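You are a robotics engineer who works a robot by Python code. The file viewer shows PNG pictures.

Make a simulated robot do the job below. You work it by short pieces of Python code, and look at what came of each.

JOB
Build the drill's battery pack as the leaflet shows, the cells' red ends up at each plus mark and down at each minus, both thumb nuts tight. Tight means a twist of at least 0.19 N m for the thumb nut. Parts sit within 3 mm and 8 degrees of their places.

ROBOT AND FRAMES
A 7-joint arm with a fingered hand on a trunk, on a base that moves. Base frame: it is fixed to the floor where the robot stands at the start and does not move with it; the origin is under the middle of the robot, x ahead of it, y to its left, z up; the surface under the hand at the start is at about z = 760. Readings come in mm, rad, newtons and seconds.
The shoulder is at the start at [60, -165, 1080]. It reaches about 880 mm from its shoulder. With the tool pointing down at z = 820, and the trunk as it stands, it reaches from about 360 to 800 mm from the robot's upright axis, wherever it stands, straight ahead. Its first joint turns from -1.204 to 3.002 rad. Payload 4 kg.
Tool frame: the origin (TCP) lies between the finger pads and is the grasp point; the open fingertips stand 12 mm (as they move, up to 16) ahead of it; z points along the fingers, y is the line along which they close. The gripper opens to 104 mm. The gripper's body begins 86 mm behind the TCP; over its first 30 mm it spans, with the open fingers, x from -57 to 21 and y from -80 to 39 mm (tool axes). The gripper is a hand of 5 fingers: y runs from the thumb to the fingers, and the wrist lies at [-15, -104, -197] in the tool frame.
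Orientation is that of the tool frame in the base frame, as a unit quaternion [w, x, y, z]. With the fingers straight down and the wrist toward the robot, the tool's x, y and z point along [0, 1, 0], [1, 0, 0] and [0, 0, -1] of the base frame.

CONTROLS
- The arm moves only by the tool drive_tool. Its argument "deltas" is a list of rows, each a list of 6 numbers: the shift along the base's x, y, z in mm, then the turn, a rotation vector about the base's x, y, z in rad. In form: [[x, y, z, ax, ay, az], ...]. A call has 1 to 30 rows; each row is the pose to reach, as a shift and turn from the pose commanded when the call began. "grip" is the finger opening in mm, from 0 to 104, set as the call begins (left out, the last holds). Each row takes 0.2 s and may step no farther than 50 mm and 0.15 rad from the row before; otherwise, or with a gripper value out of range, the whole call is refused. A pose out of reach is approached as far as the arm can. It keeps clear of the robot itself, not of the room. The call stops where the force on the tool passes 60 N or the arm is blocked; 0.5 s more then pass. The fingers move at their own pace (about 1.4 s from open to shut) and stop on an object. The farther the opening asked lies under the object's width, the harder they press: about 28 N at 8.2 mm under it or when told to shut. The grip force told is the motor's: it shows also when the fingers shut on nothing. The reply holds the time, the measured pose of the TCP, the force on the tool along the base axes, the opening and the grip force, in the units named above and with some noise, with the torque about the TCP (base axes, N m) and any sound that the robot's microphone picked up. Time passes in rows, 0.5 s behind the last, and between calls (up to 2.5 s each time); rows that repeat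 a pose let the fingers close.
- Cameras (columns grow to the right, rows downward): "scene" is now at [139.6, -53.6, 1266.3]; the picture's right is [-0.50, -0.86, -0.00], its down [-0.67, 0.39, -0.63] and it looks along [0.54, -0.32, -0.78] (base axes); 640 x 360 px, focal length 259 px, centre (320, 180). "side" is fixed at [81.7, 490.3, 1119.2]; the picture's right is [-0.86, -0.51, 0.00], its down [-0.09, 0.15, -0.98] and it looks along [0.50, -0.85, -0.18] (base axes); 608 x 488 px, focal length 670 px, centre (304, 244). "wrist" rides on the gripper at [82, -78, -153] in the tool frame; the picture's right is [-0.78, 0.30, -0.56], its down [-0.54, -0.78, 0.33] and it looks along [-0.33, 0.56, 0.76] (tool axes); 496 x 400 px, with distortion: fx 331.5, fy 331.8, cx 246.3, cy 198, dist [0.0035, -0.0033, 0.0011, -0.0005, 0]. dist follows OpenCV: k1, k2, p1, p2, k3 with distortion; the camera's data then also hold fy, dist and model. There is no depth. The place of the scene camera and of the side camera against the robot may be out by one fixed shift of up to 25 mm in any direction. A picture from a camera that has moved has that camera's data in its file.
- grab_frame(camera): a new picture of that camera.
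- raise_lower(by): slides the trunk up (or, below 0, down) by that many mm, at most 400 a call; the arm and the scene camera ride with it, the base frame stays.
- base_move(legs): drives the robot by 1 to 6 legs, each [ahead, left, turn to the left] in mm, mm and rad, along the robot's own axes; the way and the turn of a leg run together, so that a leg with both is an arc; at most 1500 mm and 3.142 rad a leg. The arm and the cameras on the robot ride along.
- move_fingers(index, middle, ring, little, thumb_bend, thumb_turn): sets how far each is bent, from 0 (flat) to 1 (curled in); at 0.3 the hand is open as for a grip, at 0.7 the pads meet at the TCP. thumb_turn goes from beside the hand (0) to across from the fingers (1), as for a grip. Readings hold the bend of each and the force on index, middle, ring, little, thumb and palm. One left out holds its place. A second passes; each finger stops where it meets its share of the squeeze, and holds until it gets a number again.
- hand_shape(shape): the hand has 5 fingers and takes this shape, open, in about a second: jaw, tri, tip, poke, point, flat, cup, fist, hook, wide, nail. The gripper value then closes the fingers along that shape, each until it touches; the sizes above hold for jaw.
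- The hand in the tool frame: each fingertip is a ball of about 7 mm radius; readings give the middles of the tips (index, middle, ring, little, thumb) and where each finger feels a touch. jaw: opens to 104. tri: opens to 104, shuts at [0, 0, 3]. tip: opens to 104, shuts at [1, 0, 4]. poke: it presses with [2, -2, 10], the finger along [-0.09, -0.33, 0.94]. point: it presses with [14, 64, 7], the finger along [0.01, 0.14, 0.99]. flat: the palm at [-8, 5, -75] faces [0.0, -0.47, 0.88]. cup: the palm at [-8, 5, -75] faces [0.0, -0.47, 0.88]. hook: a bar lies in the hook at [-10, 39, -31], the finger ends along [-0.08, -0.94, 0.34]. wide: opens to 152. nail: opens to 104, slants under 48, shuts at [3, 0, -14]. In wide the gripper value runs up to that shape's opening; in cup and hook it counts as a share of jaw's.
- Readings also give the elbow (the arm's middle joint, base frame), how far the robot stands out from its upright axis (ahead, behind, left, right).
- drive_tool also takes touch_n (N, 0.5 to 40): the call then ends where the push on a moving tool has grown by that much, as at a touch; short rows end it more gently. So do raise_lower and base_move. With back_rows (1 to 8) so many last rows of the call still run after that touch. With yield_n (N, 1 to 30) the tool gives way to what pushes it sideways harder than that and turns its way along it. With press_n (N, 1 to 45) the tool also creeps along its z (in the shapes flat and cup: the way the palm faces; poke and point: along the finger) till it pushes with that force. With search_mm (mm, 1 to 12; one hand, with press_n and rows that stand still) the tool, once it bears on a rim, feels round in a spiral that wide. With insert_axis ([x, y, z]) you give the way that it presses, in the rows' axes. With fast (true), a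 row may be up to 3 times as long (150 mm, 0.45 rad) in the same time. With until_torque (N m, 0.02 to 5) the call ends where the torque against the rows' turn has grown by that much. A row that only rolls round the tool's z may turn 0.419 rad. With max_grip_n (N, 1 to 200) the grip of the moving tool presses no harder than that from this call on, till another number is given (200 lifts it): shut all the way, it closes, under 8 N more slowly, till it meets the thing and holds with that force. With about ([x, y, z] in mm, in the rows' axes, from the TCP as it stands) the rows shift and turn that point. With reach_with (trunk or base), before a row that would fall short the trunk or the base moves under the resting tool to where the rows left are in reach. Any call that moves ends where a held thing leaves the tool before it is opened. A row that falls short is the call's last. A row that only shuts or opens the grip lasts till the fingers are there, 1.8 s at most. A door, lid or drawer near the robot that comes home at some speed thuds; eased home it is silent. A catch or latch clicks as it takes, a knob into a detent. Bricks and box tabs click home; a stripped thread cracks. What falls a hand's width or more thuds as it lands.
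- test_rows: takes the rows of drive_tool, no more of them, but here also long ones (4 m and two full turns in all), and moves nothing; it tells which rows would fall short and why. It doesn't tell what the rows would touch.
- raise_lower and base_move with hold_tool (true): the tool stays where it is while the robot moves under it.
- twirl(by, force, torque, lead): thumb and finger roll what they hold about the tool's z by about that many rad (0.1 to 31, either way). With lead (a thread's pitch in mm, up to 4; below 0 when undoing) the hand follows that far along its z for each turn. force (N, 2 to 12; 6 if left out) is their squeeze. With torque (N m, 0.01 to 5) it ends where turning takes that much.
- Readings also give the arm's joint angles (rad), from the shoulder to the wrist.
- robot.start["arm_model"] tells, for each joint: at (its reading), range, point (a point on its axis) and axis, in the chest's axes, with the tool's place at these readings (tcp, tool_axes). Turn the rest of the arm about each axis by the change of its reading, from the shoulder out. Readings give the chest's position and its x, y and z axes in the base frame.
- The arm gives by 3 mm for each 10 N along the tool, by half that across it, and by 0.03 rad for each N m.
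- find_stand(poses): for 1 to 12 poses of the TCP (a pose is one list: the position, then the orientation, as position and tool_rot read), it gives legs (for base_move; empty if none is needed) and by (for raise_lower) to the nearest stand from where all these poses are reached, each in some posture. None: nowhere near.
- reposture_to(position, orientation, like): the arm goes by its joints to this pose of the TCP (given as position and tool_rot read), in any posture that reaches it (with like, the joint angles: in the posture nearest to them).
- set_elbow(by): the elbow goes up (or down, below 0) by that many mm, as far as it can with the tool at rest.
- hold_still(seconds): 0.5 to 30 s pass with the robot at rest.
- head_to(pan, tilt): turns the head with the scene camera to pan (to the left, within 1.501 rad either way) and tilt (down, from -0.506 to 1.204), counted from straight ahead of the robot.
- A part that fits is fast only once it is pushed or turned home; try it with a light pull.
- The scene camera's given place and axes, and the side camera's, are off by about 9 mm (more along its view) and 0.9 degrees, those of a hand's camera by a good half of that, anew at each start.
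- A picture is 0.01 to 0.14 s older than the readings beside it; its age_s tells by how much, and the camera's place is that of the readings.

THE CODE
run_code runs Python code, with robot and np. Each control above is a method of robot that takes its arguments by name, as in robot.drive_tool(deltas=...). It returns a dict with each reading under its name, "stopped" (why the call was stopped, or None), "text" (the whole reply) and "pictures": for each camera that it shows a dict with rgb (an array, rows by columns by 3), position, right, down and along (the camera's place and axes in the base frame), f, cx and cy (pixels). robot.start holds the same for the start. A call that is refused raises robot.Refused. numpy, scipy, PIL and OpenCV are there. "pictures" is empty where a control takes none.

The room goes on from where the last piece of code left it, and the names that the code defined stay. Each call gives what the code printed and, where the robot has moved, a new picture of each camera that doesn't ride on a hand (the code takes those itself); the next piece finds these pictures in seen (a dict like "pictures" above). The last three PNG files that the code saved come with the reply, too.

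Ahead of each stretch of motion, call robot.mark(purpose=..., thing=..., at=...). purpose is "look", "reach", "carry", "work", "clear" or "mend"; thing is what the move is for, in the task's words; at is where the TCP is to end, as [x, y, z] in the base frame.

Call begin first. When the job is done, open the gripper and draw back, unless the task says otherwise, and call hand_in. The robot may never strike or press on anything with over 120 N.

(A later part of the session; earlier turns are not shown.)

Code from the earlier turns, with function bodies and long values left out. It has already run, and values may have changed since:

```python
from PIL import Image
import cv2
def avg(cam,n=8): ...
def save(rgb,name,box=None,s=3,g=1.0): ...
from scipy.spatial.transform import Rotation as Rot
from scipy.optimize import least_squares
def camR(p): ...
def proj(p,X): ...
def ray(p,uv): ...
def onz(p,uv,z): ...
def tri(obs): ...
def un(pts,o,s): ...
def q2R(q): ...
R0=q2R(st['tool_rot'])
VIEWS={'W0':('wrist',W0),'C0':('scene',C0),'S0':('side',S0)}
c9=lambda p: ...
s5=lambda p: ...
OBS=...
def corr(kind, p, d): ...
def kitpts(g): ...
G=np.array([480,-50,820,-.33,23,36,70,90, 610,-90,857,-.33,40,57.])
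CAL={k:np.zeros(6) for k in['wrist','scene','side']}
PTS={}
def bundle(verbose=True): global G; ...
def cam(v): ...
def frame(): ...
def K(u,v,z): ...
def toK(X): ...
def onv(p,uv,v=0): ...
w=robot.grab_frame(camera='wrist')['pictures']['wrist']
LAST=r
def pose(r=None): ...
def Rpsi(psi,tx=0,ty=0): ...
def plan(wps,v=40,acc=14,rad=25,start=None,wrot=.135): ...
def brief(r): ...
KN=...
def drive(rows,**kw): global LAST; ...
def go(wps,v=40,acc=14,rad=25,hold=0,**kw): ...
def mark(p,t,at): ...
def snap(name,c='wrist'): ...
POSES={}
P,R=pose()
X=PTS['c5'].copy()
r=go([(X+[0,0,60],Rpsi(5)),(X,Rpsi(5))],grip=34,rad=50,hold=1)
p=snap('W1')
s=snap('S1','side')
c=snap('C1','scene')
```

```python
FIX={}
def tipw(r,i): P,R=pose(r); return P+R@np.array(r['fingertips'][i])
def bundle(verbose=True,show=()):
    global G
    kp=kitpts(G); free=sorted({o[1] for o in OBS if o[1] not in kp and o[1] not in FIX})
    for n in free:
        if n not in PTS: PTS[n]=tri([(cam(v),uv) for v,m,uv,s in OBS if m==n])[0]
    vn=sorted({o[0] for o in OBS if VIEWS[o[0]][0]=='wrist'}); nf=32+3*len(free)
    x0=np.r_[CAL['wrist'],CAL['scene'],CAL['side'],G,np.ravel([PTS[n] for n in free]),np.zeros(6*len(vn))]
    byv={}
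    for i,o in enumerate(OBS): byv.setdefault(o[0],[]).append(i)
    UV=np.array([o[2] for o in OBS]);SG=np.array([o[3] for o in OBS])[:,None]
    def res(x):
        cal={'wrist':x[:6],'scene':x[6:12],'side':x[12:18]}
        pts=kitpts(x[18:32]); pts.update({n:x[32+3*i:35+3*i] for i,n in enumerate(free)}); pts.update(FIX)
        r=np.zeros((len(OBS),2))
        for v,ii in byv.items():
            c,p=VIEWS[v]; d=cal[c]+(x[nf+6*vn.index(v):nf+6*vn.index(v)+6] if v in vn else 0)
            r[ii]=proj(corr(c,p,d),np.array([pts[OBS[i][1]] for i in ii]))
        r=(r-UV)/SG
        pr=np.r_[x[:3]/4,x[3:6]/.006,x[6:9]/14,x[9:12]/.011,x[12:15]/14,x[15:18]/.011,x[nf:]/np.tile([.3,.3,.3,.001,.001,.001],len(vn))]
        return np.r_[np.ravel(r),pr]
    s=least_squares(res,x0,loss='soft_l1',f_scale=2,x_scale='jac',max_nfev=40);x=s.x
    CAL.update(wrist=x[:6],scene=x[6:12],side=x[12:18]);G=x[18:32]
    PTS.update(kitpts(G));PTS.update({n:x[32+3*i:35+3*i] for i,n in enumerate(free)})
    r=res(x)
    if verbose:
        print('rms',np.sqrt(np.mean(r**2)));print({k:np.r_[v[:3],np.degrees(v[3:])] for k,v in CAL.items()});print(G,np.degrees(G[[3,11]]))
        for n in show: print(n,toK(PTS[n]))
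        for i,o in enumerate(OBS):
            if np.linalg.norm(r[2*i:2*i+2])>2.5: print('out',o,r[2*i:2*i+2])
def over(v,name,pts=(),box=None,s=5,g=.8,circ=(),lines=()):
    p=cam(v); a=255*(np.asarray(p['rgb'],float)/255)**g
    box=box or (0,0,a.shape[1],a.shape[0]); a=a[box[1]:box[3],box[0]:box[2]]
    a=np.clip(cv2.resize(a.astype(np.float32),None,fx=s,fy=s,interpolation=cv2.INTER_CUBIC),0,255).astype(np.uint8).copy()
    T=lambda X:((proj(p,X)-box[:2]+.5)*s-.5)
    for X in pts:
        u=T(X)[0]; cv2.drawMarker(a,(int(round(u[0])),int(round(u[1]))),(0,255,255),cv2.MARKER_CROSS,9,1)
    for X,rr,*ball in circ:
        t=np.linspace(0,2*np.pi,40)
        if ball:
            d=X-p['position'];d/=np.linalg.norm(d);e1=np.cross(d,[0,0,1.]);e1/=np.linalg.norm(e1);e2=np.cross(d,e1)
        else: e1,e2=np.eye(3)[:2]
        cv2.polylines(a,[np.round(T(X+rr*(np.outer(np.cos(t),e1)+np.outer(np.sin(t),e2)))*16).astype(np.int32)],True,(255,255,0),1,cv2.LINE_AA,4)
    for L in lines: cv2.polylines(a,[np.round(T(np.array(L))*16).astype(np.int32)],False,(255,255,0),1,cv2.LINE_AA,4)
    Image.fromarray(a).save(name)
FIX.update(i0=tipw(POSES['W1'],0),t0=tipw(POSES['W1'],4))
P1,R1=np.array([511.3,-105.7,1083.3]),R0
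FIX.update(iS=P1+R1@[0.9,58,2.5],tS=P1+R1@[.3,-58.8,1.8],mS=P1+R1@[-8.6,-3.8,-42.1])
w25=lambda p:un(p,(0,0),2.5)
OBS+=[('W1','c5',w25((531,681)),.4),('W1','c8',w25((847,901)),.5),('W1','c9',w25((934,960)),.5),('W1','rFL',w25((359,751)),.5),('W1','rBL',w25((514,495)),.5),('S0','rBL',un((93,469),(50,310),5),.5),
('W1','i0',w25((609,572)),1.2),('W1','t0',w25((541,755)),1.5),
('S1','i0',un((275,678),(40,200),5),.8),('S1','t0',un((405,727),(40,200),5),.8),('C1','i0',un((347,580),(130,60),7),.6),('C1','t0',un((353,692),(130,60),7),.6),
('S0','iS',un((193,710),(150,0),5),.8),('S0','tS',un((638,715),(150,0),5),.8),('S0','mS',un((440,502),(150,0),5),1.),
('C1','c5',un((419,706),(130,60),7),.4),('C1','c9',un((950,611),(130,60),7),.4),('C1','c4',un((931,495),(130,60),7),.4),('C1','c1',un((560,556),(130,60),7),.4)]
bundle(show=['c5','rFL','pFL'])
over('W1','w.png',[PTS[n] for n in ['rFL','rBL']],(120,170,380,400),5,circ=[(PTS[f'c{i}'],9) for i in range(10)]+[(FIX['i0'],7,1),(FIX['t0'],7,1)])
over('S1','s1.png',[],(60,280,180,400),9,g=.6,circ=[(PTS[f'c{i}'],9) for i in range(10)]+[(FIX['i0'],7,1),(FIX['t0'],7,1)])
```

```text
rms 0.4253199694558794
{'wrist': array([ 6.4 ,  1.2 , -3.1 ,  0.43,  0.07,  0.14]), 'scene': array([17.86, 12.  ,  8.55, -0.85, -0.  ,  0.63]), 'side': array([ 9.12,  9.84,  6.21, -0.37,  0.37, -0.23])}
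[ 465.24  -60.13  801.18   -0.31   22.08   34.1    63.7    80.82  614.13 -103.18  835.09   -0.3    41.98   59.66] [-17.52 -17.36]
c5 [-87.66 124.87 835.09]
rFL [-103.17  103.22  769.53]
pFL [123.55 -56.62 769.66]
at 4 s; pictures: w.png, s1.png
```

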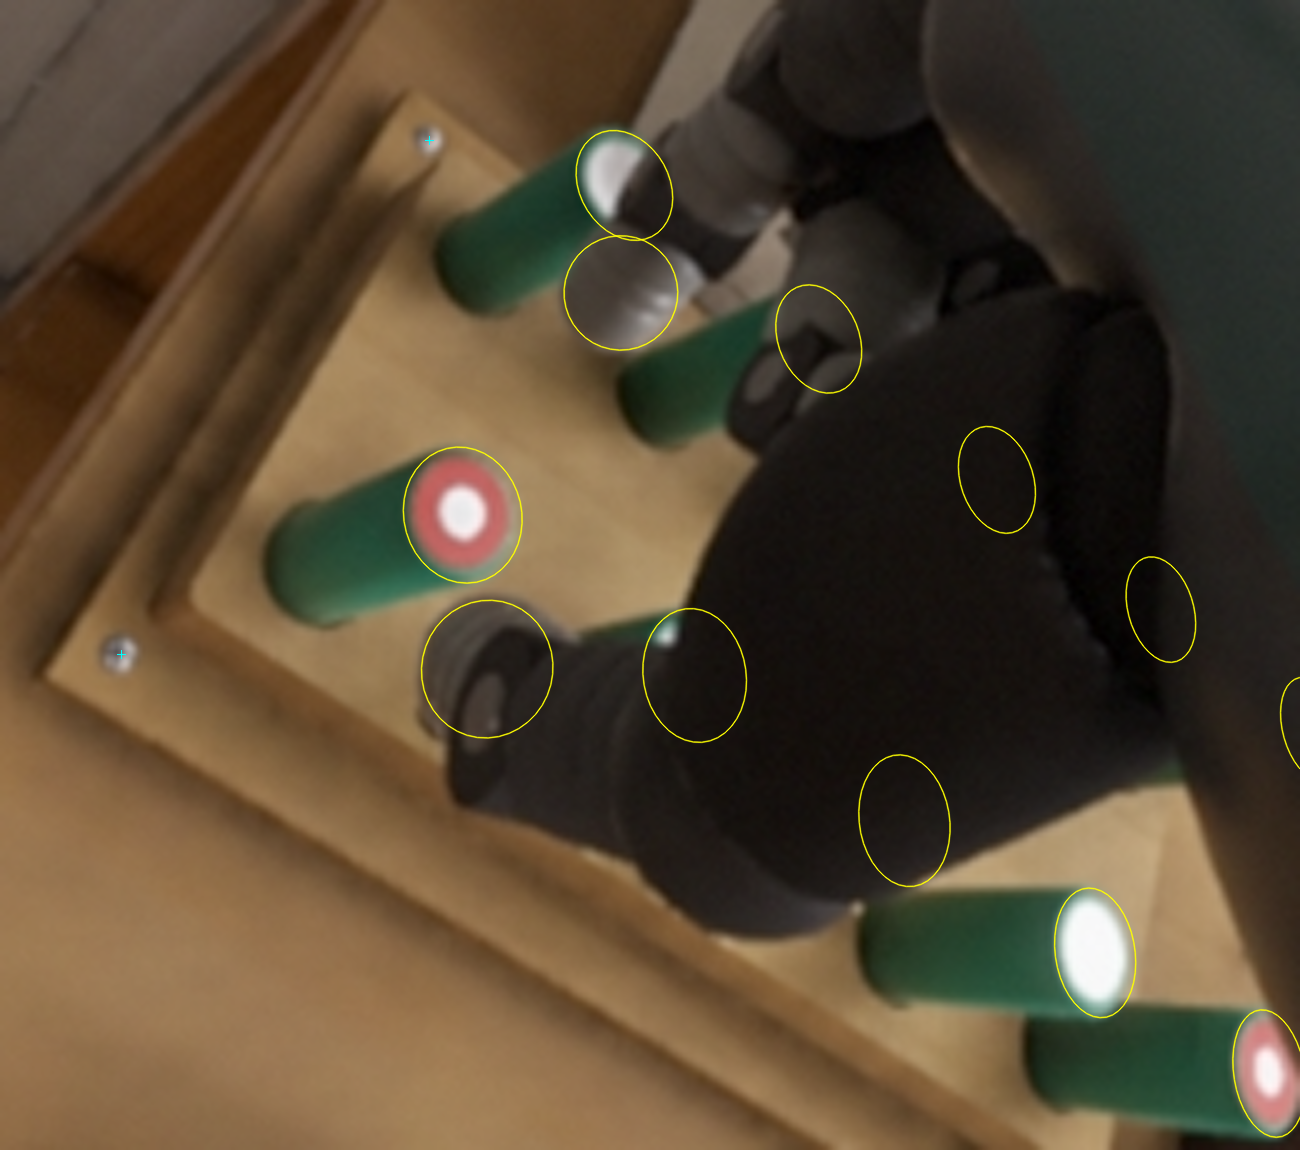

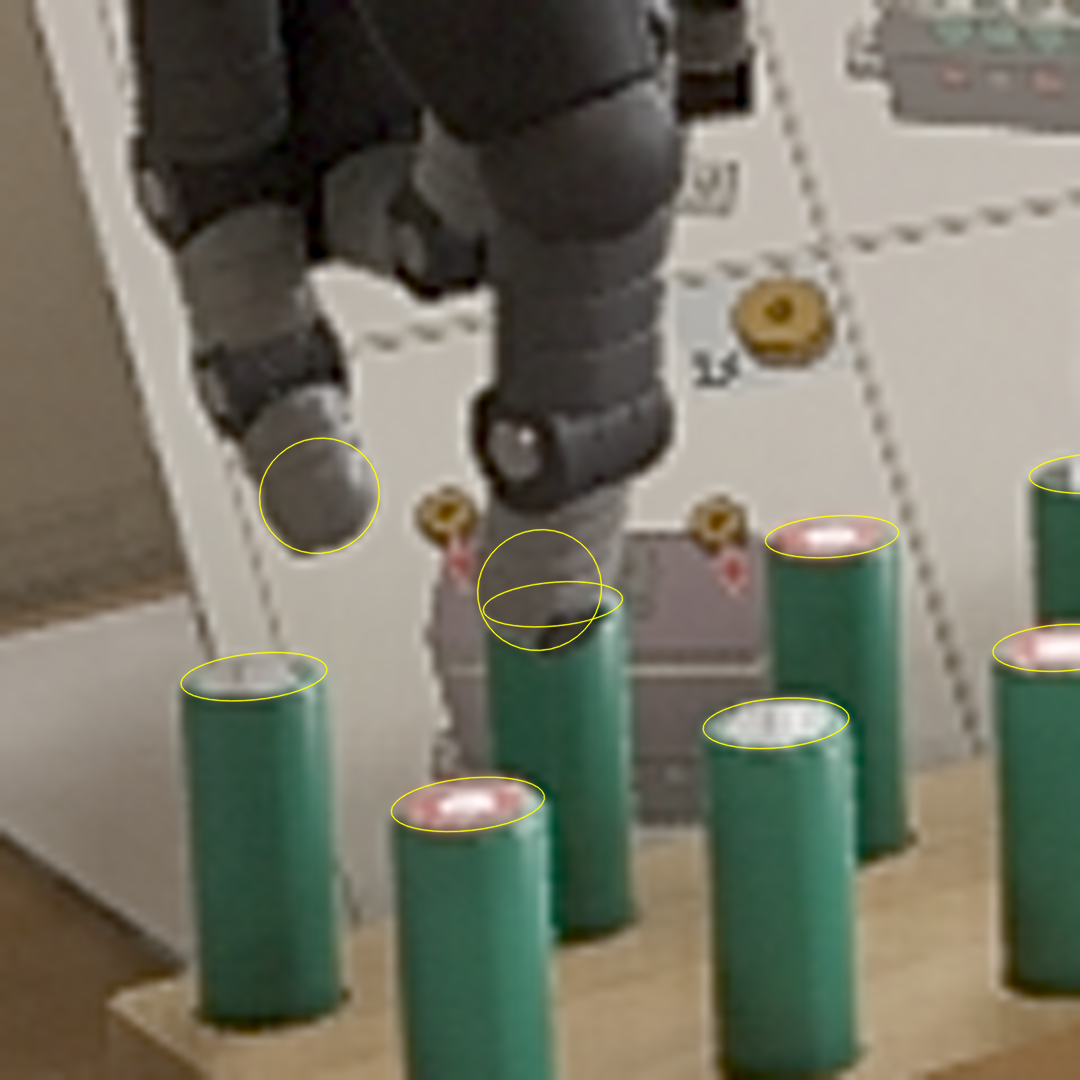

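```python
P,R=pose(POSES['W1'])
for n,a,b in [('iDIPcap',(655,160),(212,385)),('iDIP',(690,215),(270,375)),('iPIPcap',(742,70),(152,190)),('tIPcap',(485,705),(515,450)),('tMCP',(740,820),(580,150)),('mDIPcap',(765,385),(410,245)),('mPIPcap',(975,280),None)]:
    if b is None: continue
    X,e=tri([(cam('W1'),un(a,(120,170),5)),(cam('S1'),un(b,(60,280),9))]);print(n,R.T@(X-P),np.round(e,1))
# capsule model at opening 33 (tool frame)
def handcaps(w=33):
    d=(33-w)/2
    sh=lambda p,f:np.array(p,float)-np.array([0,d*f,0])
    it,idp,ipp,imc=sh((.4,23.5,3.2),1),sh((2.5,33,-10),.8),sh((6,44,-33),.5),sh((11,42,-76),0)
    tt,tip_,tm,tb=sh((0,-24.7,3.7),-1),sh((1.5,-29,-15),-.85),sh((4,-30,-46),-.55),sh((7,-22,-85),-.1)
    C=[(it,idp,7,7.7),(idp,ipp,8,8.7),(ipp,imc,9,10),(tt,tip_,7.5,9),(tip_,tm,9.8,11),(tm,tb,11.5,17)]
    for tipp,dip,pip,mcp in [((-9.1,-4.2,-47),(-9,6,-31),(-9,34,-33),(-9,44,-78)),((-25.4,-7.6,-55.3),(-26,2,-39),(-27,29,-38),(-28,40,-80)),((-37.4,-8.4,-62),(-39,0,-49),(-42,20,-48),(-46,33,-84))]:
        C+=[(np.array(tipp,float),np.array(dip,float),7,8),(np.array(dip,float),np.array(pip,float),8,9),(np.array(pip,float),np.array(mcp,float),9,10)]
    S=[]
    for a,b,r1,r2 in C:
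        for t in np.linspace(0,1,max(3,int(np.linalg.norm(a-b)/3))): S.append(np.r_[a+(b-a)*t,r1+(r2-r1)*t])
    return np.array(S)
S=handcaps()
over('S1','s1.png',[],(60,240,180,370),8,g=.6,circ=[(P+R@s[:3],s[3],1) for s in S[::3]])
over('W1','w.png',[],(160,130,420,400),4.5,g=.6,circ=[(P+R@s[:3],s[3],1) for s in S[::3]])
```

```text
iDIPcap [  8.57  32.72 -10.63] [0.1 0. ]
iDIP [  2.71  28.42 -11.63] [0.8 0.4]
iPIPcap [ 15.96  28.96 -37.59] [1.7 0.9]
tIPcap [  8.54 -34.88 -17.52] [0.6 0.3]
tMCP [  3.87 -44.42 -54.06] [0.3 0.1]
mDIPcap [ -0.91   1.18 -32.79] [0.3 0.1]
at 4 s; pictures: s1.png, w.png
```

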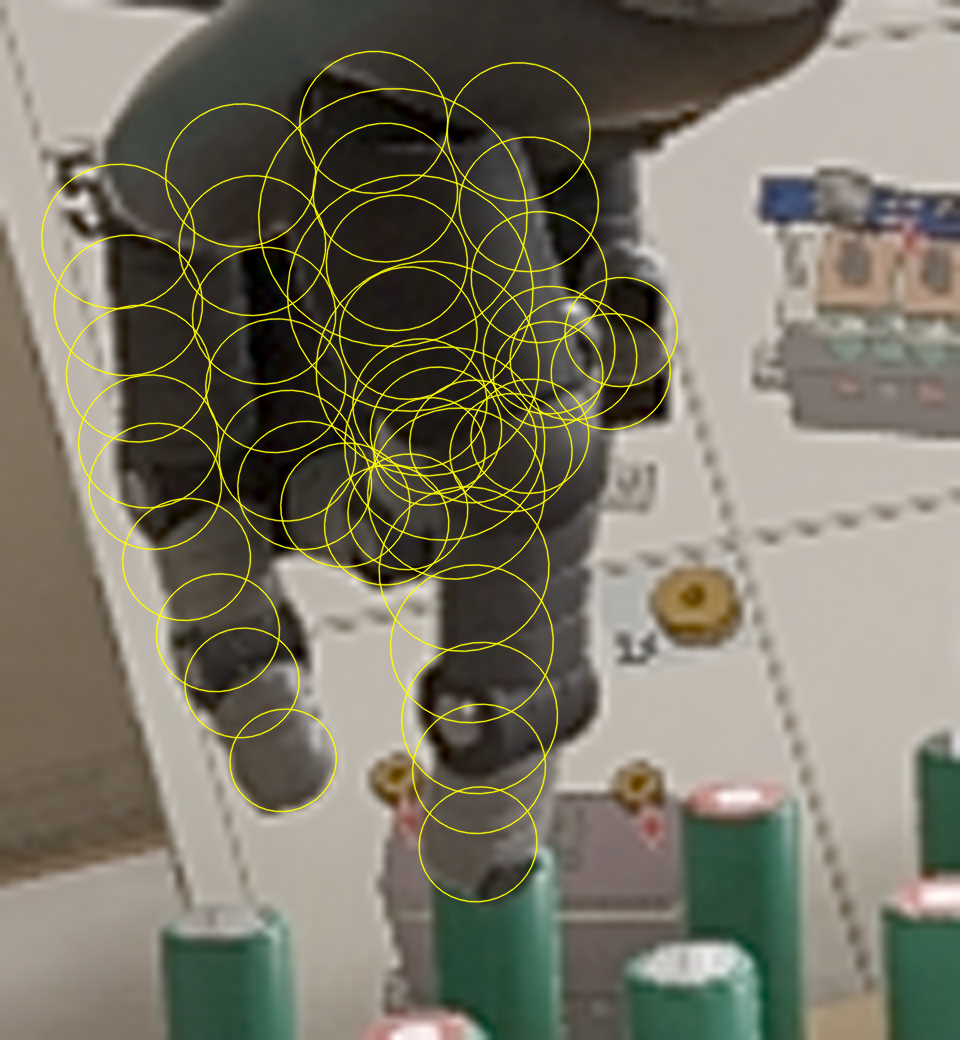

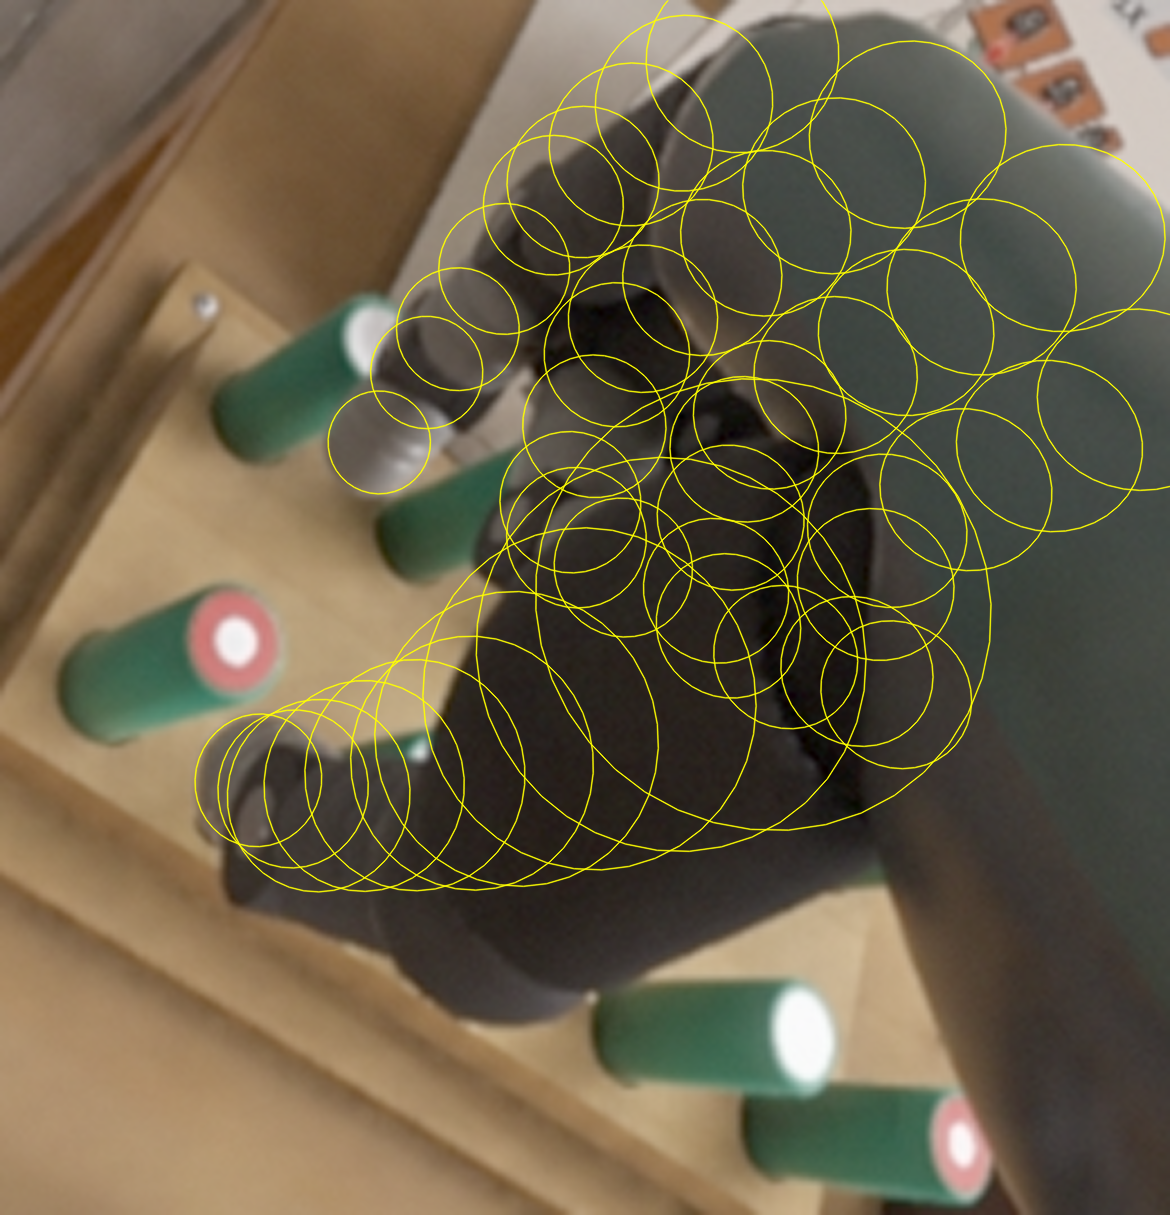

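```python
def handcaps(w=33):
    d=(33-w)/2
    sh=lambda p,f:np.array(p,float)-np.array([0,d*f,0])
    it,idp,ipp,imc=sh((.4,23.5,3.2),1),sh((2,30.5,-11),.7),sh((6.5,34,-36),.3),sh((11,34,-76),0)
    tt,tip_,tm,tb=sh((0,-24.7,3.7),-1),sh((-.3,-35,-17.5),-.75),sh((3.5,-44,-54),-.4),sh((8,-35,-90),-.1)
    C=[(it,idp,7,7.7),(idp,ipp,8,8.7),(ipp,imc,9,10),(tt,tip_,7.7,9),(tip_,tm,9.8,11),(tm,tb,11.5,17)]
    for tipp,dip,pip,mcp in [((-9.1,-4.2,-47),(-8.5,2,-31),(-8.5,28,-33),(-9,38,-78)),((-25.4,-7.6,-55.3),(-26,-1,-39),(-27,25,-38),(-28,36,-80)),((-37.4,-8.4,-62),(-39,-2,-49),(-42,18,-48),(-46,30,-84))]:
        C+=[(np.array(tipp,float),np.array(dip,float),7,8),(np.array(dip,float),np.array(pip,float),8,9),(np.array(pip,float),np.array(mcp,float),9,10)]
    S=[]
    for a,b,r1,r2 in C:
        for t in np.linspace(0,1,max(3,int(np.linalg.norm(a-b)/3))): S.append(np.r_[a+(b-a)*t,r1+(r2-r1)*t])
    return np.array(S)
HU=lambda i:np.array([22.*(i%5-2),17. if i<5 else -17.])
def clear(uvz,psi,ty,w,cells,extra=()):
    S=handcaps(w); o,U,V=frame(); B=np.array([U,V,[0,0,1]]); Q=S[:,:3]@(B@Rpsi(psi,0,ty)).T+uvz
    obs=[(-64,0,3,882),(64,0,3,882),(-64,0,5.5,821),(64,0,5.5,821)]+[(u,v,2.6,845) for u in(-33,11,44) for v in(-2,2)]+[(*HU(c),9,833) for c in cells]+list(extra)
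    best=(99,None)
    for u,v,r,z in obs:
        h=np.maximum(np.hypot(Q[:,0]-u,Q[:,1]-v)-r,-50); dz=Q[:,2]-z
        d=np.where(dz>0,np.hypot(np.maximum(h,0),dz),h)-S[:,3]
        if d.min()<best[0]: best=(d.min(),(u,v))
    return best[0]
order=[0,5,2,7,4,9,1,6,3,8]
for k,h in enumerate(order):
    for dz in (0,8):
      for ty in (0,20,-20):
        cl=[(psi,min(clear(np.r_[HU(h),829.5+dz+e],psi,ty,w,order[:k]) for w,e in[(17,0),(23,0),(23,8),(23,20)])) for psi in range(-120,91,10)]
        print(h,dz,'%3d'%ty,' '.join('%4d'%np.floor(c) for p,c in cl))
    print('        ',' '.join('%4d'%p for p,c in cl))
print(Rpsi(0,0,20)[:,2]@frame()[1])
```

```text
-8   -4    0   -1   -4   -8  -10   -9   -7   -4   -1    2   -2
0 8   0   -5   -1    3    5    1   -3   -8  -12   -8   -3    1    3    0   -4   -8  -11  -10   -7   -3    0    2    3
0 8  20   -6   -2    3    1   -4   -8  -11   -9   -6   -2    1    2   -2   -6   -9  -10  -10   -7   -5   -2    1    4
0 8 -20   -3    0    2    5    1   -2   -5   -9  -11   -8   -4    0   -1   -4   -8  -10   -9   -7   -4   -1    2   -2
         -120 -110 -100  -90  -80  -70  -60  -50  -40  -30  -20  -10    0   10   20   30   40   50   60   70   80   90
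5 0   0   -7   -3    1    4    3    0   -4   -7   -9   -9   -6   -5   -6   -4   -2   -6  -10   -9   -8  -12   -7   -4
5 0  20   -5   -2    0    3    1   -1   -4   -7  -10  -10   -8   -4   -6   -5   -3   -2   -5  -10  -10   -6   -6  -10
5 0 -20  -11   -8   -4    0    2   -1   -5   -8  -10   -9   -6   -6   -5   -3   -7  -10  -10   -9   -7  -10  -11   -7
5 8   0   -7   -3    2    5    3    0   -4   -7   -9   -9   -6   -2   -1    0   -2   -6  -10   -9   -8  -12   -7   -4
5 8  20   -5   -2    1    4    1   -1   -4   -7  -10  -10   -8   -4   -1    0    2   -2   -5  -10  -10   -6   -6  -10
5 8 -20  -11   -8   -4    0    2   -1   -5   -8  -10   -9   -6   -3   -1   -3   -7  -10  -10   -9   -5   -9   -9   -7
         -120 -110 -100  -90  -80  -70  -60  -50  -40  -30  -20  -10    0   10   20   30   40   50   60   70   80   90
2 0   0   -2    1    2    1   -3   -7   -6   -3    1    7    6    3    0   -4   -8  -11  -10   -7   -3    0    2    2
2 0  20   -3    1    1   -4   -8   -7   -4   -6   -7   -7    0    0   -2   -6   -9  -10  -10   -7   -5   -2    1    3
2 0 -20   -3    0    2    1    1   -3   -7   -7   -5    0    5    2   -1   -4   -8  -10   -9   -7   -4   -1   -1   -4
2 8   0   -2    1    3    4    0   -2   -2    1    4    9    6    3    0   -4   -8  -11  -10   -7   -3    0    2    4
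2 8  20   -3    1    4    1   -2   -3    0   -2   -7   -7    0    0   -2   -6   -9  -10  -10   -7   -5   -2    1    4
2 8 -20   -3    0    2    5    3   -1   -3   -2    1    4    5    2   -1   -4   -8  -10   -9   -7   -4   -1    3    0
         -120 -110 -100  -90  -80  -70  -60  -50  -40  -30  -20  -10    0   10   20   30   40   50   60   70   80   90
7 0   0   -7   -7   -3    1    2    0   -4   -7   -9   -9   -6   -5   -6   -4   -1    3    1   -2   -3   -1    3    3
7 0  20   -7   -3    1    1    1   -1   -4   -7  -10  -10   -8   -8   -7   -5   -3    1    2    2   -1   -3   -2    2
7 0 -20   -4   -7   -8   -4    1   -1   -5   -8  -10   -9   -6   -6   -5   -3    0   -2   -4   -5   -2    1    1    2
7 8   0   -2   -2    1    5    3    0   -4   -7   -9   -9   -6   -2   -1    0    2    4    4    1   -1    0    3    5
7 8  20   -3    0    3    4    1   -1   -4   -7  -10  -10   -8   -7   -7    0   -1    1    7    3    0   -1    0    4
7 8 -20    0   -3   -2    1    2   -1   -5   -8  -10   -9   -6   -3   -1   -1    1    3    0   -2   -1    2    6    4
         -120 -110 -100  -90  -80  -70  -60  -50  -40  -30  -20  -10    0   10   20   30   40   50   60   70   80   90
4 0   0   -8  -12   -7   -4   -6   -8  -10  -10  -11  -11   -7   -8  -10   -8   -5   -4   -8  -12   -7   -3    1    2
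4 0  20  -10   -6   -6  -10  -11   -8   -6   -4   -7   -9   -6   -8  -10   -9   -6   -8  -12   -9   -5   -2    0    3
4 0 -20   -7  -10  -11   -7   -4   -3   -7   -7   -5   -4   -6   -9  -10   -8   -5   -2   -6  -10  -11   -8   -4   -4
4 8   0   -8  -12   -7   -4   -6   -8  -10  -10  -11   -9   -5   -8  -10   -8   -5   -4   -8  -12   -7   -3    2    4
4 8  20  -10   -6   -6  -10  -11   -8   -6   -4   -7   -9   -6   -8  -10   -9   -6   -8  -12   -9   -5   -2    1    5
4 8 -20   -5   -9   -9   -7   -4   -1   -3   -2   -1   -4   -6   -9  -10   -8   -5   -2   -6  -10  -11   -8   -4    0
         -120 -110 -100  -90  -80  -70  -60  -50  -40  -30  -20  -10    0   10   20   30   40   50   60   70   80   90
9 0   0   -7   -7   -3    1   -2   -6  -10  -10   -8  -12   -8   -8   -9   -8  -10  -10  -10  -11   -8   -3    1    3
9 0  20   -7   -3    1    1    1   -1   -5   -9  -10   -6   -6  -10  -11   -8   -6   -4   -7   -9   -6   -3   -2    1
9 0 -20   -4   -7   -8   -4   -6  -10  -10   -9   -7  -10  -11   -9   -9   -8   -5   -3   -4   -5   -2    1    1    2
9 8   0   -2   -2    1    3   -2   -6  -10  -10   -8  -12   -8   -8   -9   -8  -10  -10  -10  -10   -5   -1    3    5
9 8  20   -3    0    3    5    2   -1   -5   -9  -10   -6   -6  -10  -11   -8   -6   -4   -7   -9   -6   -2    0    1
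9 8 -20    0   -3   -2   -2   -6  -10  -10   -9   -5   -9   -9   -9   -9   -8   -5   -3    0   -2   -1    2    6    5
         -120 -110 -100  -90  -80  -70  -60  -50  -40  -30  -20  -10    0   10   20   30   40   50   60   70   80   90
1 0   0   -7  -10  -14  -17  -14  -10  -10   -7  -10  -11   -7   -4    0    2    0   -2   -1   -4   -7  -10  -14  -17
1 0  20   -7  -11  -14  -17  -14  -11   -7   -7  -10  -10   -8   -4   -1    0   -2   -2   -5   -8   -7  -11  -14  -17
1 0 -20   -8  -12  -15  -17  -14  -11   -7   -9  -14  -10   -9   -6   -2    2    1   -2   -2   -5   -8  -12  -15  -17
1 8   0   -6   -7   -7   -7   -7   -7   -7   -7  -10  -11   -7   -4    0    3    3    2    0   -3   -6   -7   -7   -7
1 8  20   -6   -7   -7  -10   -8   -7   -7   -7  -10  -10   -8   -4   -1    2    3    2   -1   -3   -6   -7   -7   -7
1 8 -20   -7   -7   -7   -7   -7   -7   -6   -9  -12  -10   -9   -6   -2    2    3    2   -1   -4   -7   -7   -7   -7
         -120 -110 -100  -90  -80  -70  -60  -50  -40  -30  -20  -10    0   10   20   30   40   50   60   70   80   90
6 0   0   -7  -10  -14  -17  -14  -10   -6   -3    0    0   -3   -5   -6   -4   -8   -9   -8   -5   -7  -10  -14  -17
6 0  20   -7  -11  -14  -17  -14  -11   -7   -4   -1    0   -2   -4   -6   -5   -7  -10   -9   -6   -7  -11  -14  -17
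6 0 -20   -8  -12  -15  -17  -14  -11   -7   -4   -1   -2   -5   -6   -5   -7  -10  -10  -10   -6   -8  -12  -15  -17
6 8   0   -6   -8   -7   -7   -7   -7   -6   -3    0    3    1   -1   -1   -4   -8   -9   -8   -5   -6   -7   -7   -7
6 8  20   -6   -7   -7   -7   -7   -7   -7   -4   -1    2    1   -1   -1   -4   -7  -10   -9   -6   -6   -7   -7   -7
6 8 -20   -7   -7   -7  -12   -9   -7   -6   -3    0    2    0   -1   -3   -7  -10   -9  -10   -6   -7   -7   -7   -7
         -120 -110 -100  -90  -80  -70  -60  -50  -40  -30  -20  -10    0   10   20   30   40   50   60   70   80   90
3 0   0   -7  -10  -14  -17  -14  -10   -6   -9  -11  -11   -7   -4    0    2    0   -3   -8  -11  -10  -10  -14  -17
3 0  20  -11  -11  -14  -17  -14  -11   -9  -11  -10  -10   -8   -8   -1    0   -4   -9  -11  -13   -7  -11  -14  -17
3 0 -20   -8  -12  -15  -17  -14  -11   -7   -7  -10  -10   -9   -6   -2    2    1   -2   -4   -8  -11  -12  -15  -17
3 8   0   -7   -7   -7   -7   -7   -7   -6   -7  -10  -11   -7   -4    0    3    3   -2   -6   -8   -9   -8   -7   -7
3 8  20   -8   -7   -7   -7   -7   -8   -9  -11  -10  -10   -8   -8   -1    2   -1   -5   -8  -10   -7   -7   -7   -7
3 8 -20   -7   -7   -7   -7   -7   -7   -6   -7  -10  -10   -9   -6   -2    2    3    0   -4   -8   -9   -8   -7  -12
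         -120 -110 -100  -90  -80  -70  -60  -50  -40  -30  -20  -10    0   10   20   30   40   50   60   70   80   90
8 0   0   -7  -10  -14  -17  -14  -10  -11   -9   -4   -6   -6   -6  -11   -9   -8   -9   -8   -5   -7  -10  -14  -17
8 0  20   -7  -11  -14  -17  -14  -11   -7  -11   -9  -11   -7  -12   -8   -6   -7  -10   -9   -6   -7  -11  -14  -17
8 0 -20   -8  -12  -15  -17  -14  -11  -10   -5   -1   -2   -5   -6   -5   -7  -10   -9  -10   -6   -8  -12  -15  -17
8 8   0   -6   -7   -7   -7   -7   -7   -9   -6   -3   -4   -5   -4   -6   -5   -8   -9   -8   -5   -6   -7   -7   -7
8 8  20   -6   -7   -7   -7   -7   -7   -7   -8   -5   -8   -5  -12   -8   -6   -7  -10   -9   -6   -6   -7   -7  -10
8 8 -20   -7   -7   -7   -7   -7   -8   -8   -5   -1    2    0   -1   -3   -7  -10   -9  -10   -6   -7   -7   -7   -7
         -120 -110 -100  -90  -80  -70  -60  -50  -40  -30  -20  -10    0   10   20   30   40   50   60   70   80   90
-0.3420201433256687
at 4 s; pictures: none, as the robot has not moved
```

```python
for k,h in enumerate(order):
    for dz in (6,10,14):
      out=[]
      for ty in (0,15,-15,-30):
        cl=[(min(clear(np.r_[HU(h),829.5+dz+e],psi,ty,w,order[:k]) for w,e in[(17,0),(23,0),(23,8),(23,20)]),psi) for psi in range(-95,61,5)]
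        a=max(cl); b=max(c for c in cl if c[1]>=-60)
        out.append('ty%d: %.1f@%d  %.1f@%d'%(ty,*a,*b))
      print(h,dz,' | '.join(out))
P,R=pose()
def test(wps):
    P,R=pose()
    t=robot.test_rows(deltas=[list(map(float,np.r_[X-P,Rot.from_matrix(Rr@R.T).as_rotvec()])) for X,Rr in wps]); return t['text'].split('\nfingertips')[0][:330]
for psi,ty in [(85,0),(-50,-30),(-70,-30),(-30,-20),(-90,0),(20,15)]:
    print(psi,ty,test([(K(40,124,835),Rpsi(psi,0,ty)),(K(44,17,930),Rpsi(psi,0,ty)),(K(44,17,838),Rpsi(psi,0,ty))]))
```

```text
0 6 ty0: 5.7@-90  3.8@-15 | ty15: 4.4@-95  3.4@-15 | ty-15: 5.3@-90  1.8@-10 | ty-30: 4.5@-90  0.5@-5
0 10 ty0: 5.7@-90  3.8@-15 | ty15: 4.4@-95  3.4@-15 | ty-15: 5.3@-90  1.8@-10 | ty-30: 4.5@-90  0.5@-5
0 14 ty0: 5.7@-90  3.8@-15 | ty15: 4.6@-95  3.4@-15 | ty-15: 5.3@-90  1.8@-10 | ty-30: 4.5@-90  0.5@-5
5 6 ty0: 5.7@-90  -0.0@15 | ty15: 4.9@-90  1.1@20 | ty-15: 4.3@-85  -1.1@10 | ty-30: 1.8@-80  -1.9@5
5 10 ty0: 5.7@-90  1.0@10 | ty15: 4.9@-90  2.3@20 | ty-15: 4.3@-85  0.4@5 | ty-30: 1.8@-80  -0.3@0
5 14 ty0: 5.7@-90  3.2@10 | ty15: 4.9@-90  4.0@15 | ty-15: 4.4@-85  1.0@5 | ty-30: 2.1@-80  -0.3@0
2 6 ty0: 8.8@-30  8.8@-30 | ty15: 4.3@-15  4.3@-15 | ty-15: 6.9@-25  6.9@-25 | ty-30: 4.5@-90  3.3@-15
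2 10 ty0: 9.1@-30  9.1@-30 | ty15: 5.0@-95  4.3@-15 | ty-15: 6.9@-25  6.9@-25 | ty-30: 6.2@-85  4.7@-20
2 14 ty0: 9.1@-30  9.1@-30 | ty15: 5.9@-95  4.9@-50 | ty-15: 8.2@-30  8.2@-30 | ty-30: 6.2@-85  5.7@-25
7 6 ty0: 5.4@35  5.4@35 | ty15: 6.0@40  6.0@40 | ty-15: 3.7@30  3.7@30 | ty-30: 1.3@-80  1.0@20
7 10 ty0: 6.4@35  6.4@35 | ty15: 7.1@35  7.1@35 | ty-15: 4.3@30  4.3@30 | ty-30: 2.7@25  2.7@25
7 14 ty0: 7.9@35  7.9@35 | ty15: 8.7@35  8.7@35 | ty-15: 6.1@30  6.1@30 | ty-30: 4.7@25  4.7@25
4 6 ty0: -3.2@-90  -3.2@25 | ty15: -1.6@-50  -1.6@-50 | ty-15: -0.2@-40  -0.2@-40 | ty-30: 4.4@-80  -2.1@30
4 10 ty0: -3.2@-90  -3.2@25 | ty15: -1.6@-50  -1.6@-50 | ty-15: 0.0@-45  0.0@-45 | ty-30: 4.8@-80  -0.5@-45
4 14 ty0: -3.2@-90  -3.2@25 | ty15: -1.6@-50  -1.6@-50 | ty-15: 1.3@-50  1.3@-50 | ty-30: 5.4@-85  1.3@-50
9 6 ty0: 3.1@-90  -5.7@60 | ty15: 4.7@-90  -1.6@30 | ty-15: 0.2@40  0.2@40 | ty-30: -0.8@60  -0.8@60
9 10 ty0: 3.9@-95  -4.4@60 | ty15: 5.9@-90  -1.6@30 | ty-15: 1.3@-95  0.4@45 | ty-30: -0.2@60  -0.2@60
9 14 ty0: 5.2@-95  -3.1@60 | ty15: 6.2@-95  -1.6@30 | ty-15: 2.6@55  2.6@55 | ty-30: 2.1@60  2.1@60
1 6 ty0: 3.8@15  3.8@15 | ty15: 3.3@15  3.3@15 | ty-15: 4.2@15  4.2@15 | ty-30: 3.2@20  3.2@20
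1 10 ty0: 5.1@15  5.1@15 | ty15: 4.8@20  4.8@20 | ty-15: 4.8@15  4.8@15 | ty-30: 4.7@20  4.7@20
1 14 ty0: 6.4@20  6.4@20 | ty15: 6.1@25  6.1@25 | ty-15: 6.5@20  6.5@20 | ty-30: 5.8@20  5.8@20
6 6 ty0: 2.7@-30  2.7@-30 | ty15: 2.3@-30  2.3@-30 | ty-15: 2.1@-30  2.1@-30 | ty-30: 1.0@-30  1.0@-30
6 10 ty0: 3.5@-30  3.5@-30 | ty15: 2.7@-30  2.7@-30 | ty-15: 3.7@-30  3.7@-30 | ty-30: 3.0@-25  3.0@-25
6 14 ty0: 5.1@-30  5.1@-30 | ty15: 4.7@-25  4.7@-25 | ty-15: 5.6@-25  5.6@-25 | ty-30: 5.9@-25  5.9@-25
3 6 ty0: 3.8@15  3.8@15 | ty15: 2.8@10  2.8@10 | ty-15: 4.2@15  4.2@15 | ty-30: 3.2@20  3.2@20
3 10 ty0: 5.1@15  5.1@15 | ty15: 3.2@15  3.2@15 | ty-15: 4.8@15  4.8@15 | ty-30: 3.3@20  3.3@20
3 14 ty0: 5.1@15  5.1@15 | ty15: 4.2@15  4.2@15 | ty-15: 5.1@15  5.1@15 | ty-30: 4.1@15  4.1@15
8 6 ty0: -1.4@-35  -1.4@-35 | ty15: -3.2@-25  -3.2@-25 | ty-15: 2.1@-30  2.1@-30 | ty-30: 1.0@-30  1.0@-30
8 10 ty0: -0.5@-35  -0.5@-35 | ty15: -2.7@-25  -2.7@-25 | ty-15: 3.2@-25  3.2@-25 | ty-30: 3.0@-25  3.0@-25
8 14 ty0: 0.5@-5  0.5@-5 | ty15: -0.8@-75  -1.6@60 | ty-15: 4.6@-20  4.6@-20 | ty-30: 5.0@-20  5.0@-20
85 0 would fall short: row 1, 2, 3 (row 1: joint 7 at its end (1 is at the shoulder); short by 40.0 mm and 0.419 rad; another posture of the arm reaches the last pose; with reach_with the robot looks for a place from which the rows are in reach)
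-50 -30 every row is in reach
-70 -30 every row is in reach
-30 -20 every row is in reach
-90 0 every row is in reach
20 15 every row is in reach
at 4 s; pictures: scene, side
```

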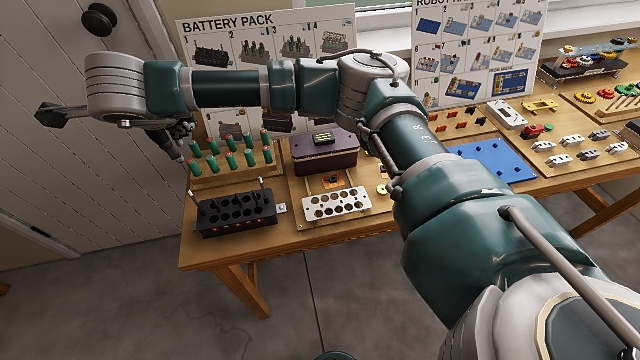

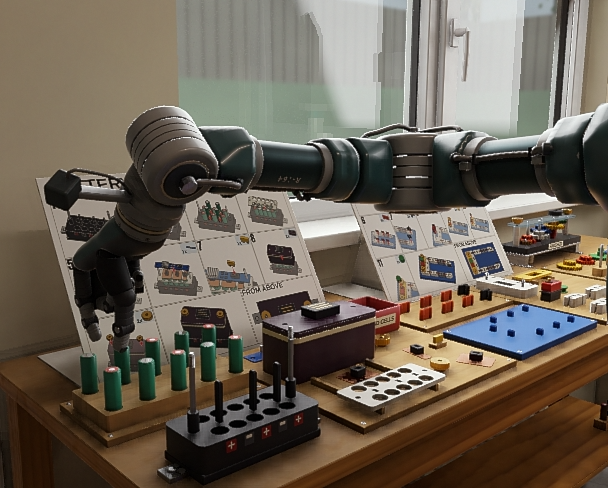

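```python
GOFF=np.array([0.3,-0.6,3.5])  # pinch point in the tool frame
def tcp_for(X,R): return np.array(X)-R@GOFF
Rg=Rpsi(5);Xg=tcp_for(PTS['c5']-[0,0,7.5],Rg)
mark('reach','cell 1, red end up',Xg)
r=go([(Xg+[0,0,18],Rg),(Xg,Rg)],v=20,acc=10,rad=10,touch_n=8)
print('err',pose()[0]-Xg)
if r['stopped'] is None and np.linalg.norm((pose()[0]-Xg)[:2])<1.5:
    r=drive([[0]*6],grip=0,max_grip_n=12)
    print(r['fingertips'],r['finger forces'])
p=snap('W2');s=snap('S2','side')
over('W2','w.png',[],(140,170,360,380),5,circ=[(PTS['c5'],9)]+[(tipw(r,i),7,1) for i in(0,4)])
over('S2','s1.png',[],(60,300,180,420),8,g=.6,circ=[(PTS['c5'],9)]+[(tipw(r,i),7,1) for i in(0,4)])
```

```text
t 6.3 K [-87.29 126.55 831.9 ] psi 5.1 tilt [-0.1   0.06] F [-0.09  0.29 -0.4 ] M [-0.02, -0.02, -0.04] w 33.0 g 0.0 stop None
    joints allow a turn about the tool's z of: [2.094, -1.047]
err [ 0.97 -0.44  0.81]
t 8.1 K [-87.06 126.83 831.8 ] psi 5.1 tilt [-0.1   0.06] F [-0.03  0.1   1.  ] M [0.0, -0.02, -0.03] w 14.9 g 12.2 stop None
    mean force: [0.31, -0.03, 0.18]
    touch: [[0.1, 6.7, 4.2], -, -, -, [1.2, -10.6, 1.9]]
    joints allow a turn about the tool's z of: [2.094, -1.047]
[[1.6, 10.6, 3.8], [-9.2, -2.9, -52.6], [-24.9, -6.5, -60.9], [-36.1, -7.4, -67.0], [0.6, -16.1, 1.5]] [11.2, 0.1, 0.0, 0.0, 10.7, 0.1]
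at 8 s; pictures: scene, side, w.png, s1.png
```

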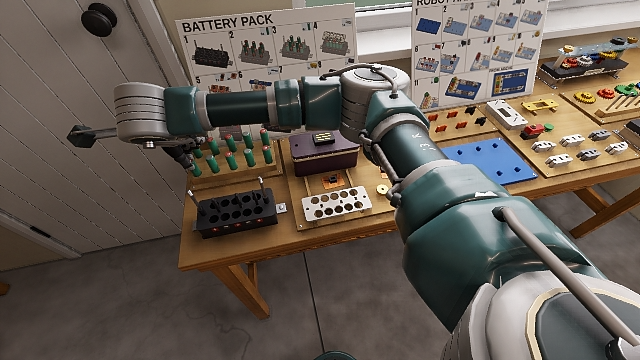

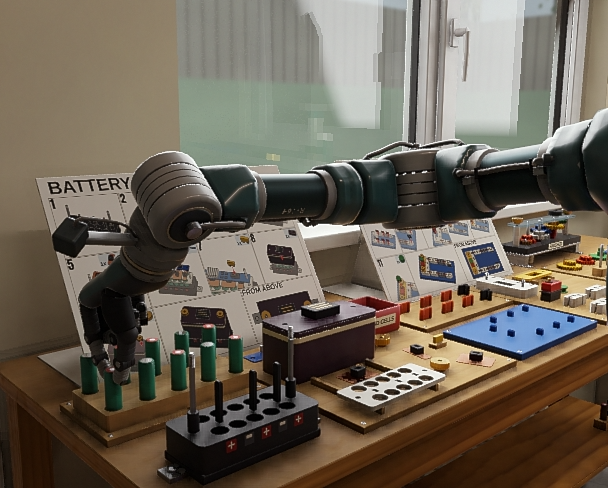

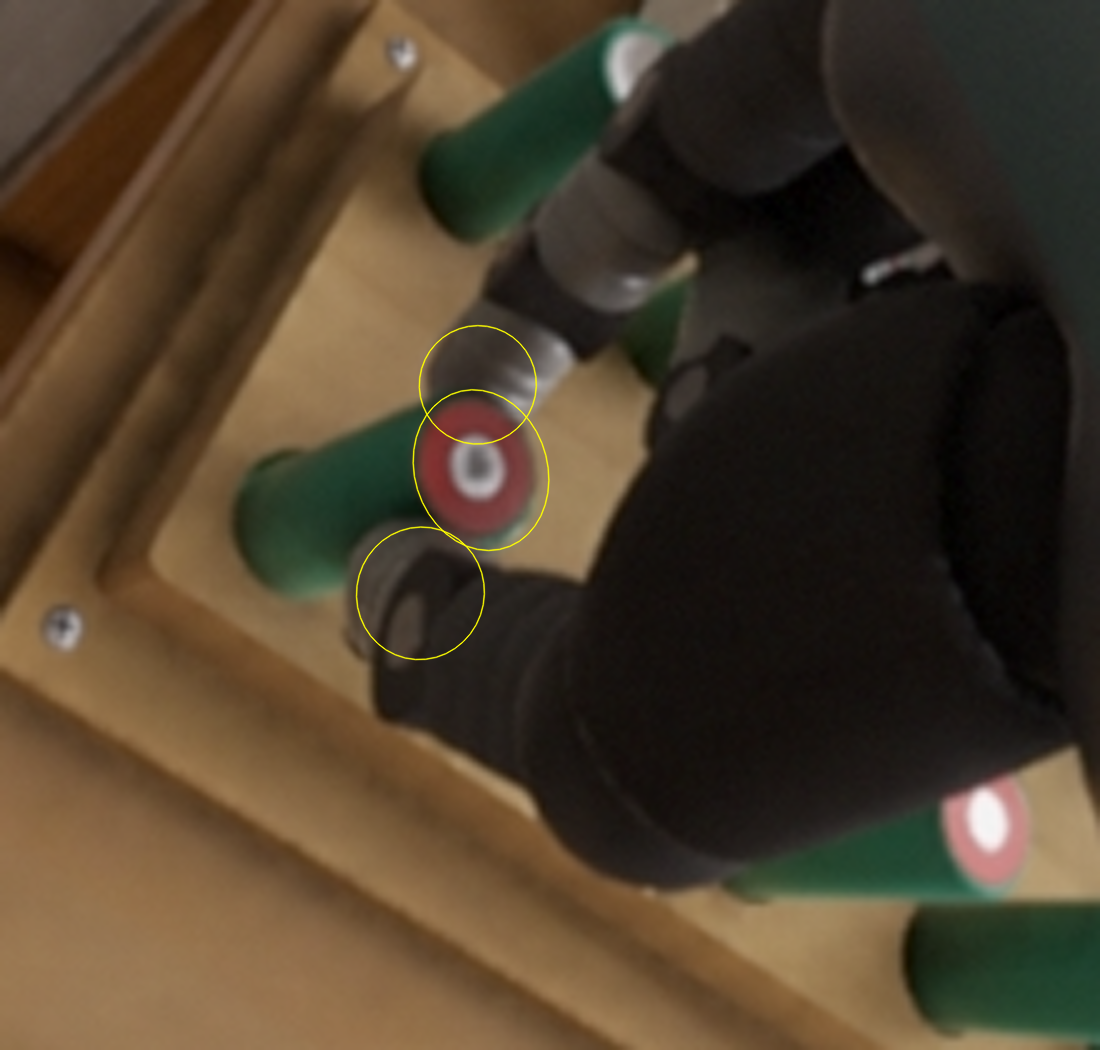

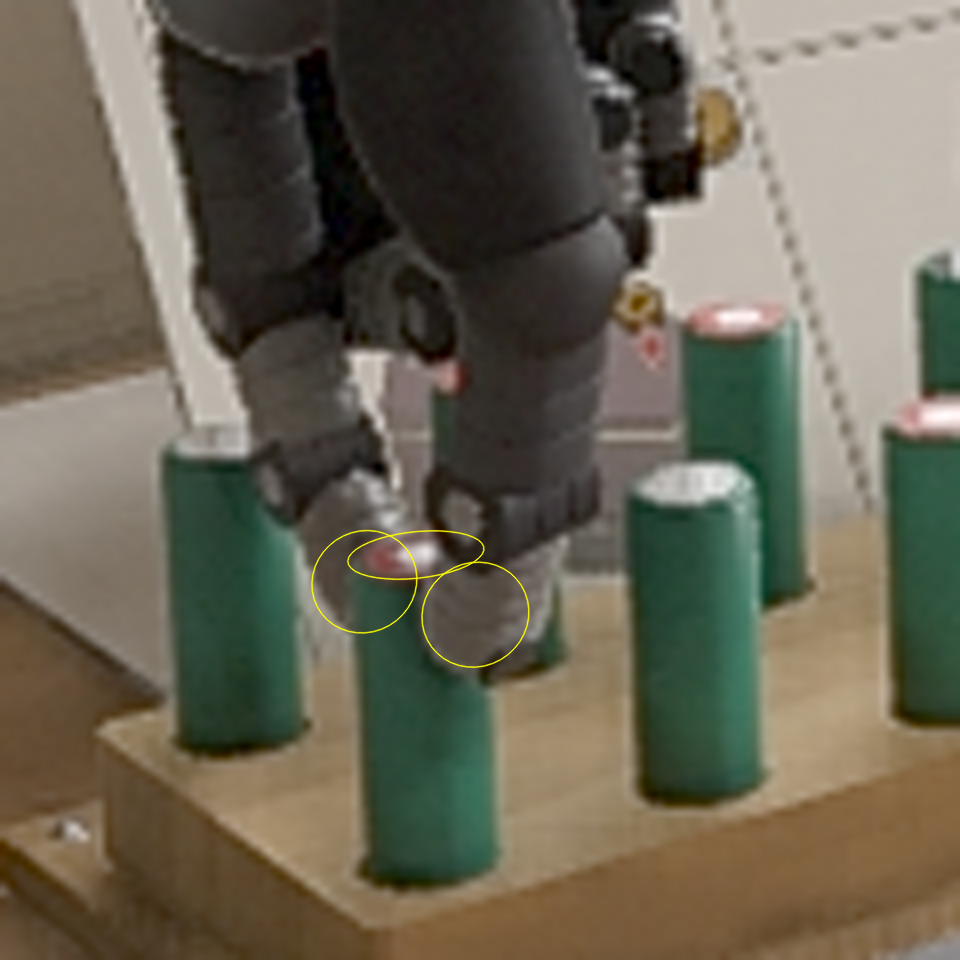

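```python
def touches(r):
    import re
    l=[x for x in r['text'].split('\n') if x.startswith('touch:')]
    return [np.array(eval(m)) for m in re.findall(r'\[[-\d\., ]+\]',l[0])] if l else []
P,R=pose()
held_top=R.T@(PTS['c5']-P); print(held_top)
Rh=Rpsi(-30); Xh=PTS['h2']+[0,0,65+6]-Rh@held_top
mark('carry','cell 1, red end up',Xh-[0,0,39])
r=go([(P+[0,0,72],R,22),(Xh+[0,0,35],Rh,25),(Xh,Rh)],v=36,acc=12,hold=1)
print('err',pose()[0]-Xh, r['fingertips'])
def cellcirc(r,held):
    P,R=pose(r);T=P+R@held;return [(T,9),(T-[0,0,65],9)]
p=snap('W3');s=snap('S3','side');c=snap('C3','scene')
over('W3','w.png',[PTS['studL'],PTS['studR']],(100,170,380,400),5,g=.6,circ=cellcirc(r,held_top)+[(PTS[f'h{i}'],9.7) for i in range(10)])
over('S3','s1.png',[],(160,310,310,450),8,g=.6,circ=cellcirc(r,held_top)+[(PTS[f'h{i}'],9.7) for i in range(10)])
```

```text
[ 0.78 -1.9  -3.29]
t 10.7 K [  2.83  16.16 868.4 ] psi -30.1 tilt [ 0.22 -0.27] F [ 0.42  0.66 -0.9 ] M [-0.04, 0.01, 0.01] w 14.8 g 12.7 stop None
    touch: [[0.7, 6.4, 3.9], -, -, -, [1.3, -11.1, 1.8]]
    joints allow a turn about the tool's z of: [4.363, -1.745]
err [-2.41 -0.51 -0.49] [[1.6, 10.6, 3.8], [-9.7, -2.1, -58.4], [-25.1, -4.4, -65.8], [-37.3, -5.9, -69.8], [0.6, -16.1, 1.5]]
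at 11 s; pictures: scene, side, w.png, s1.png
```

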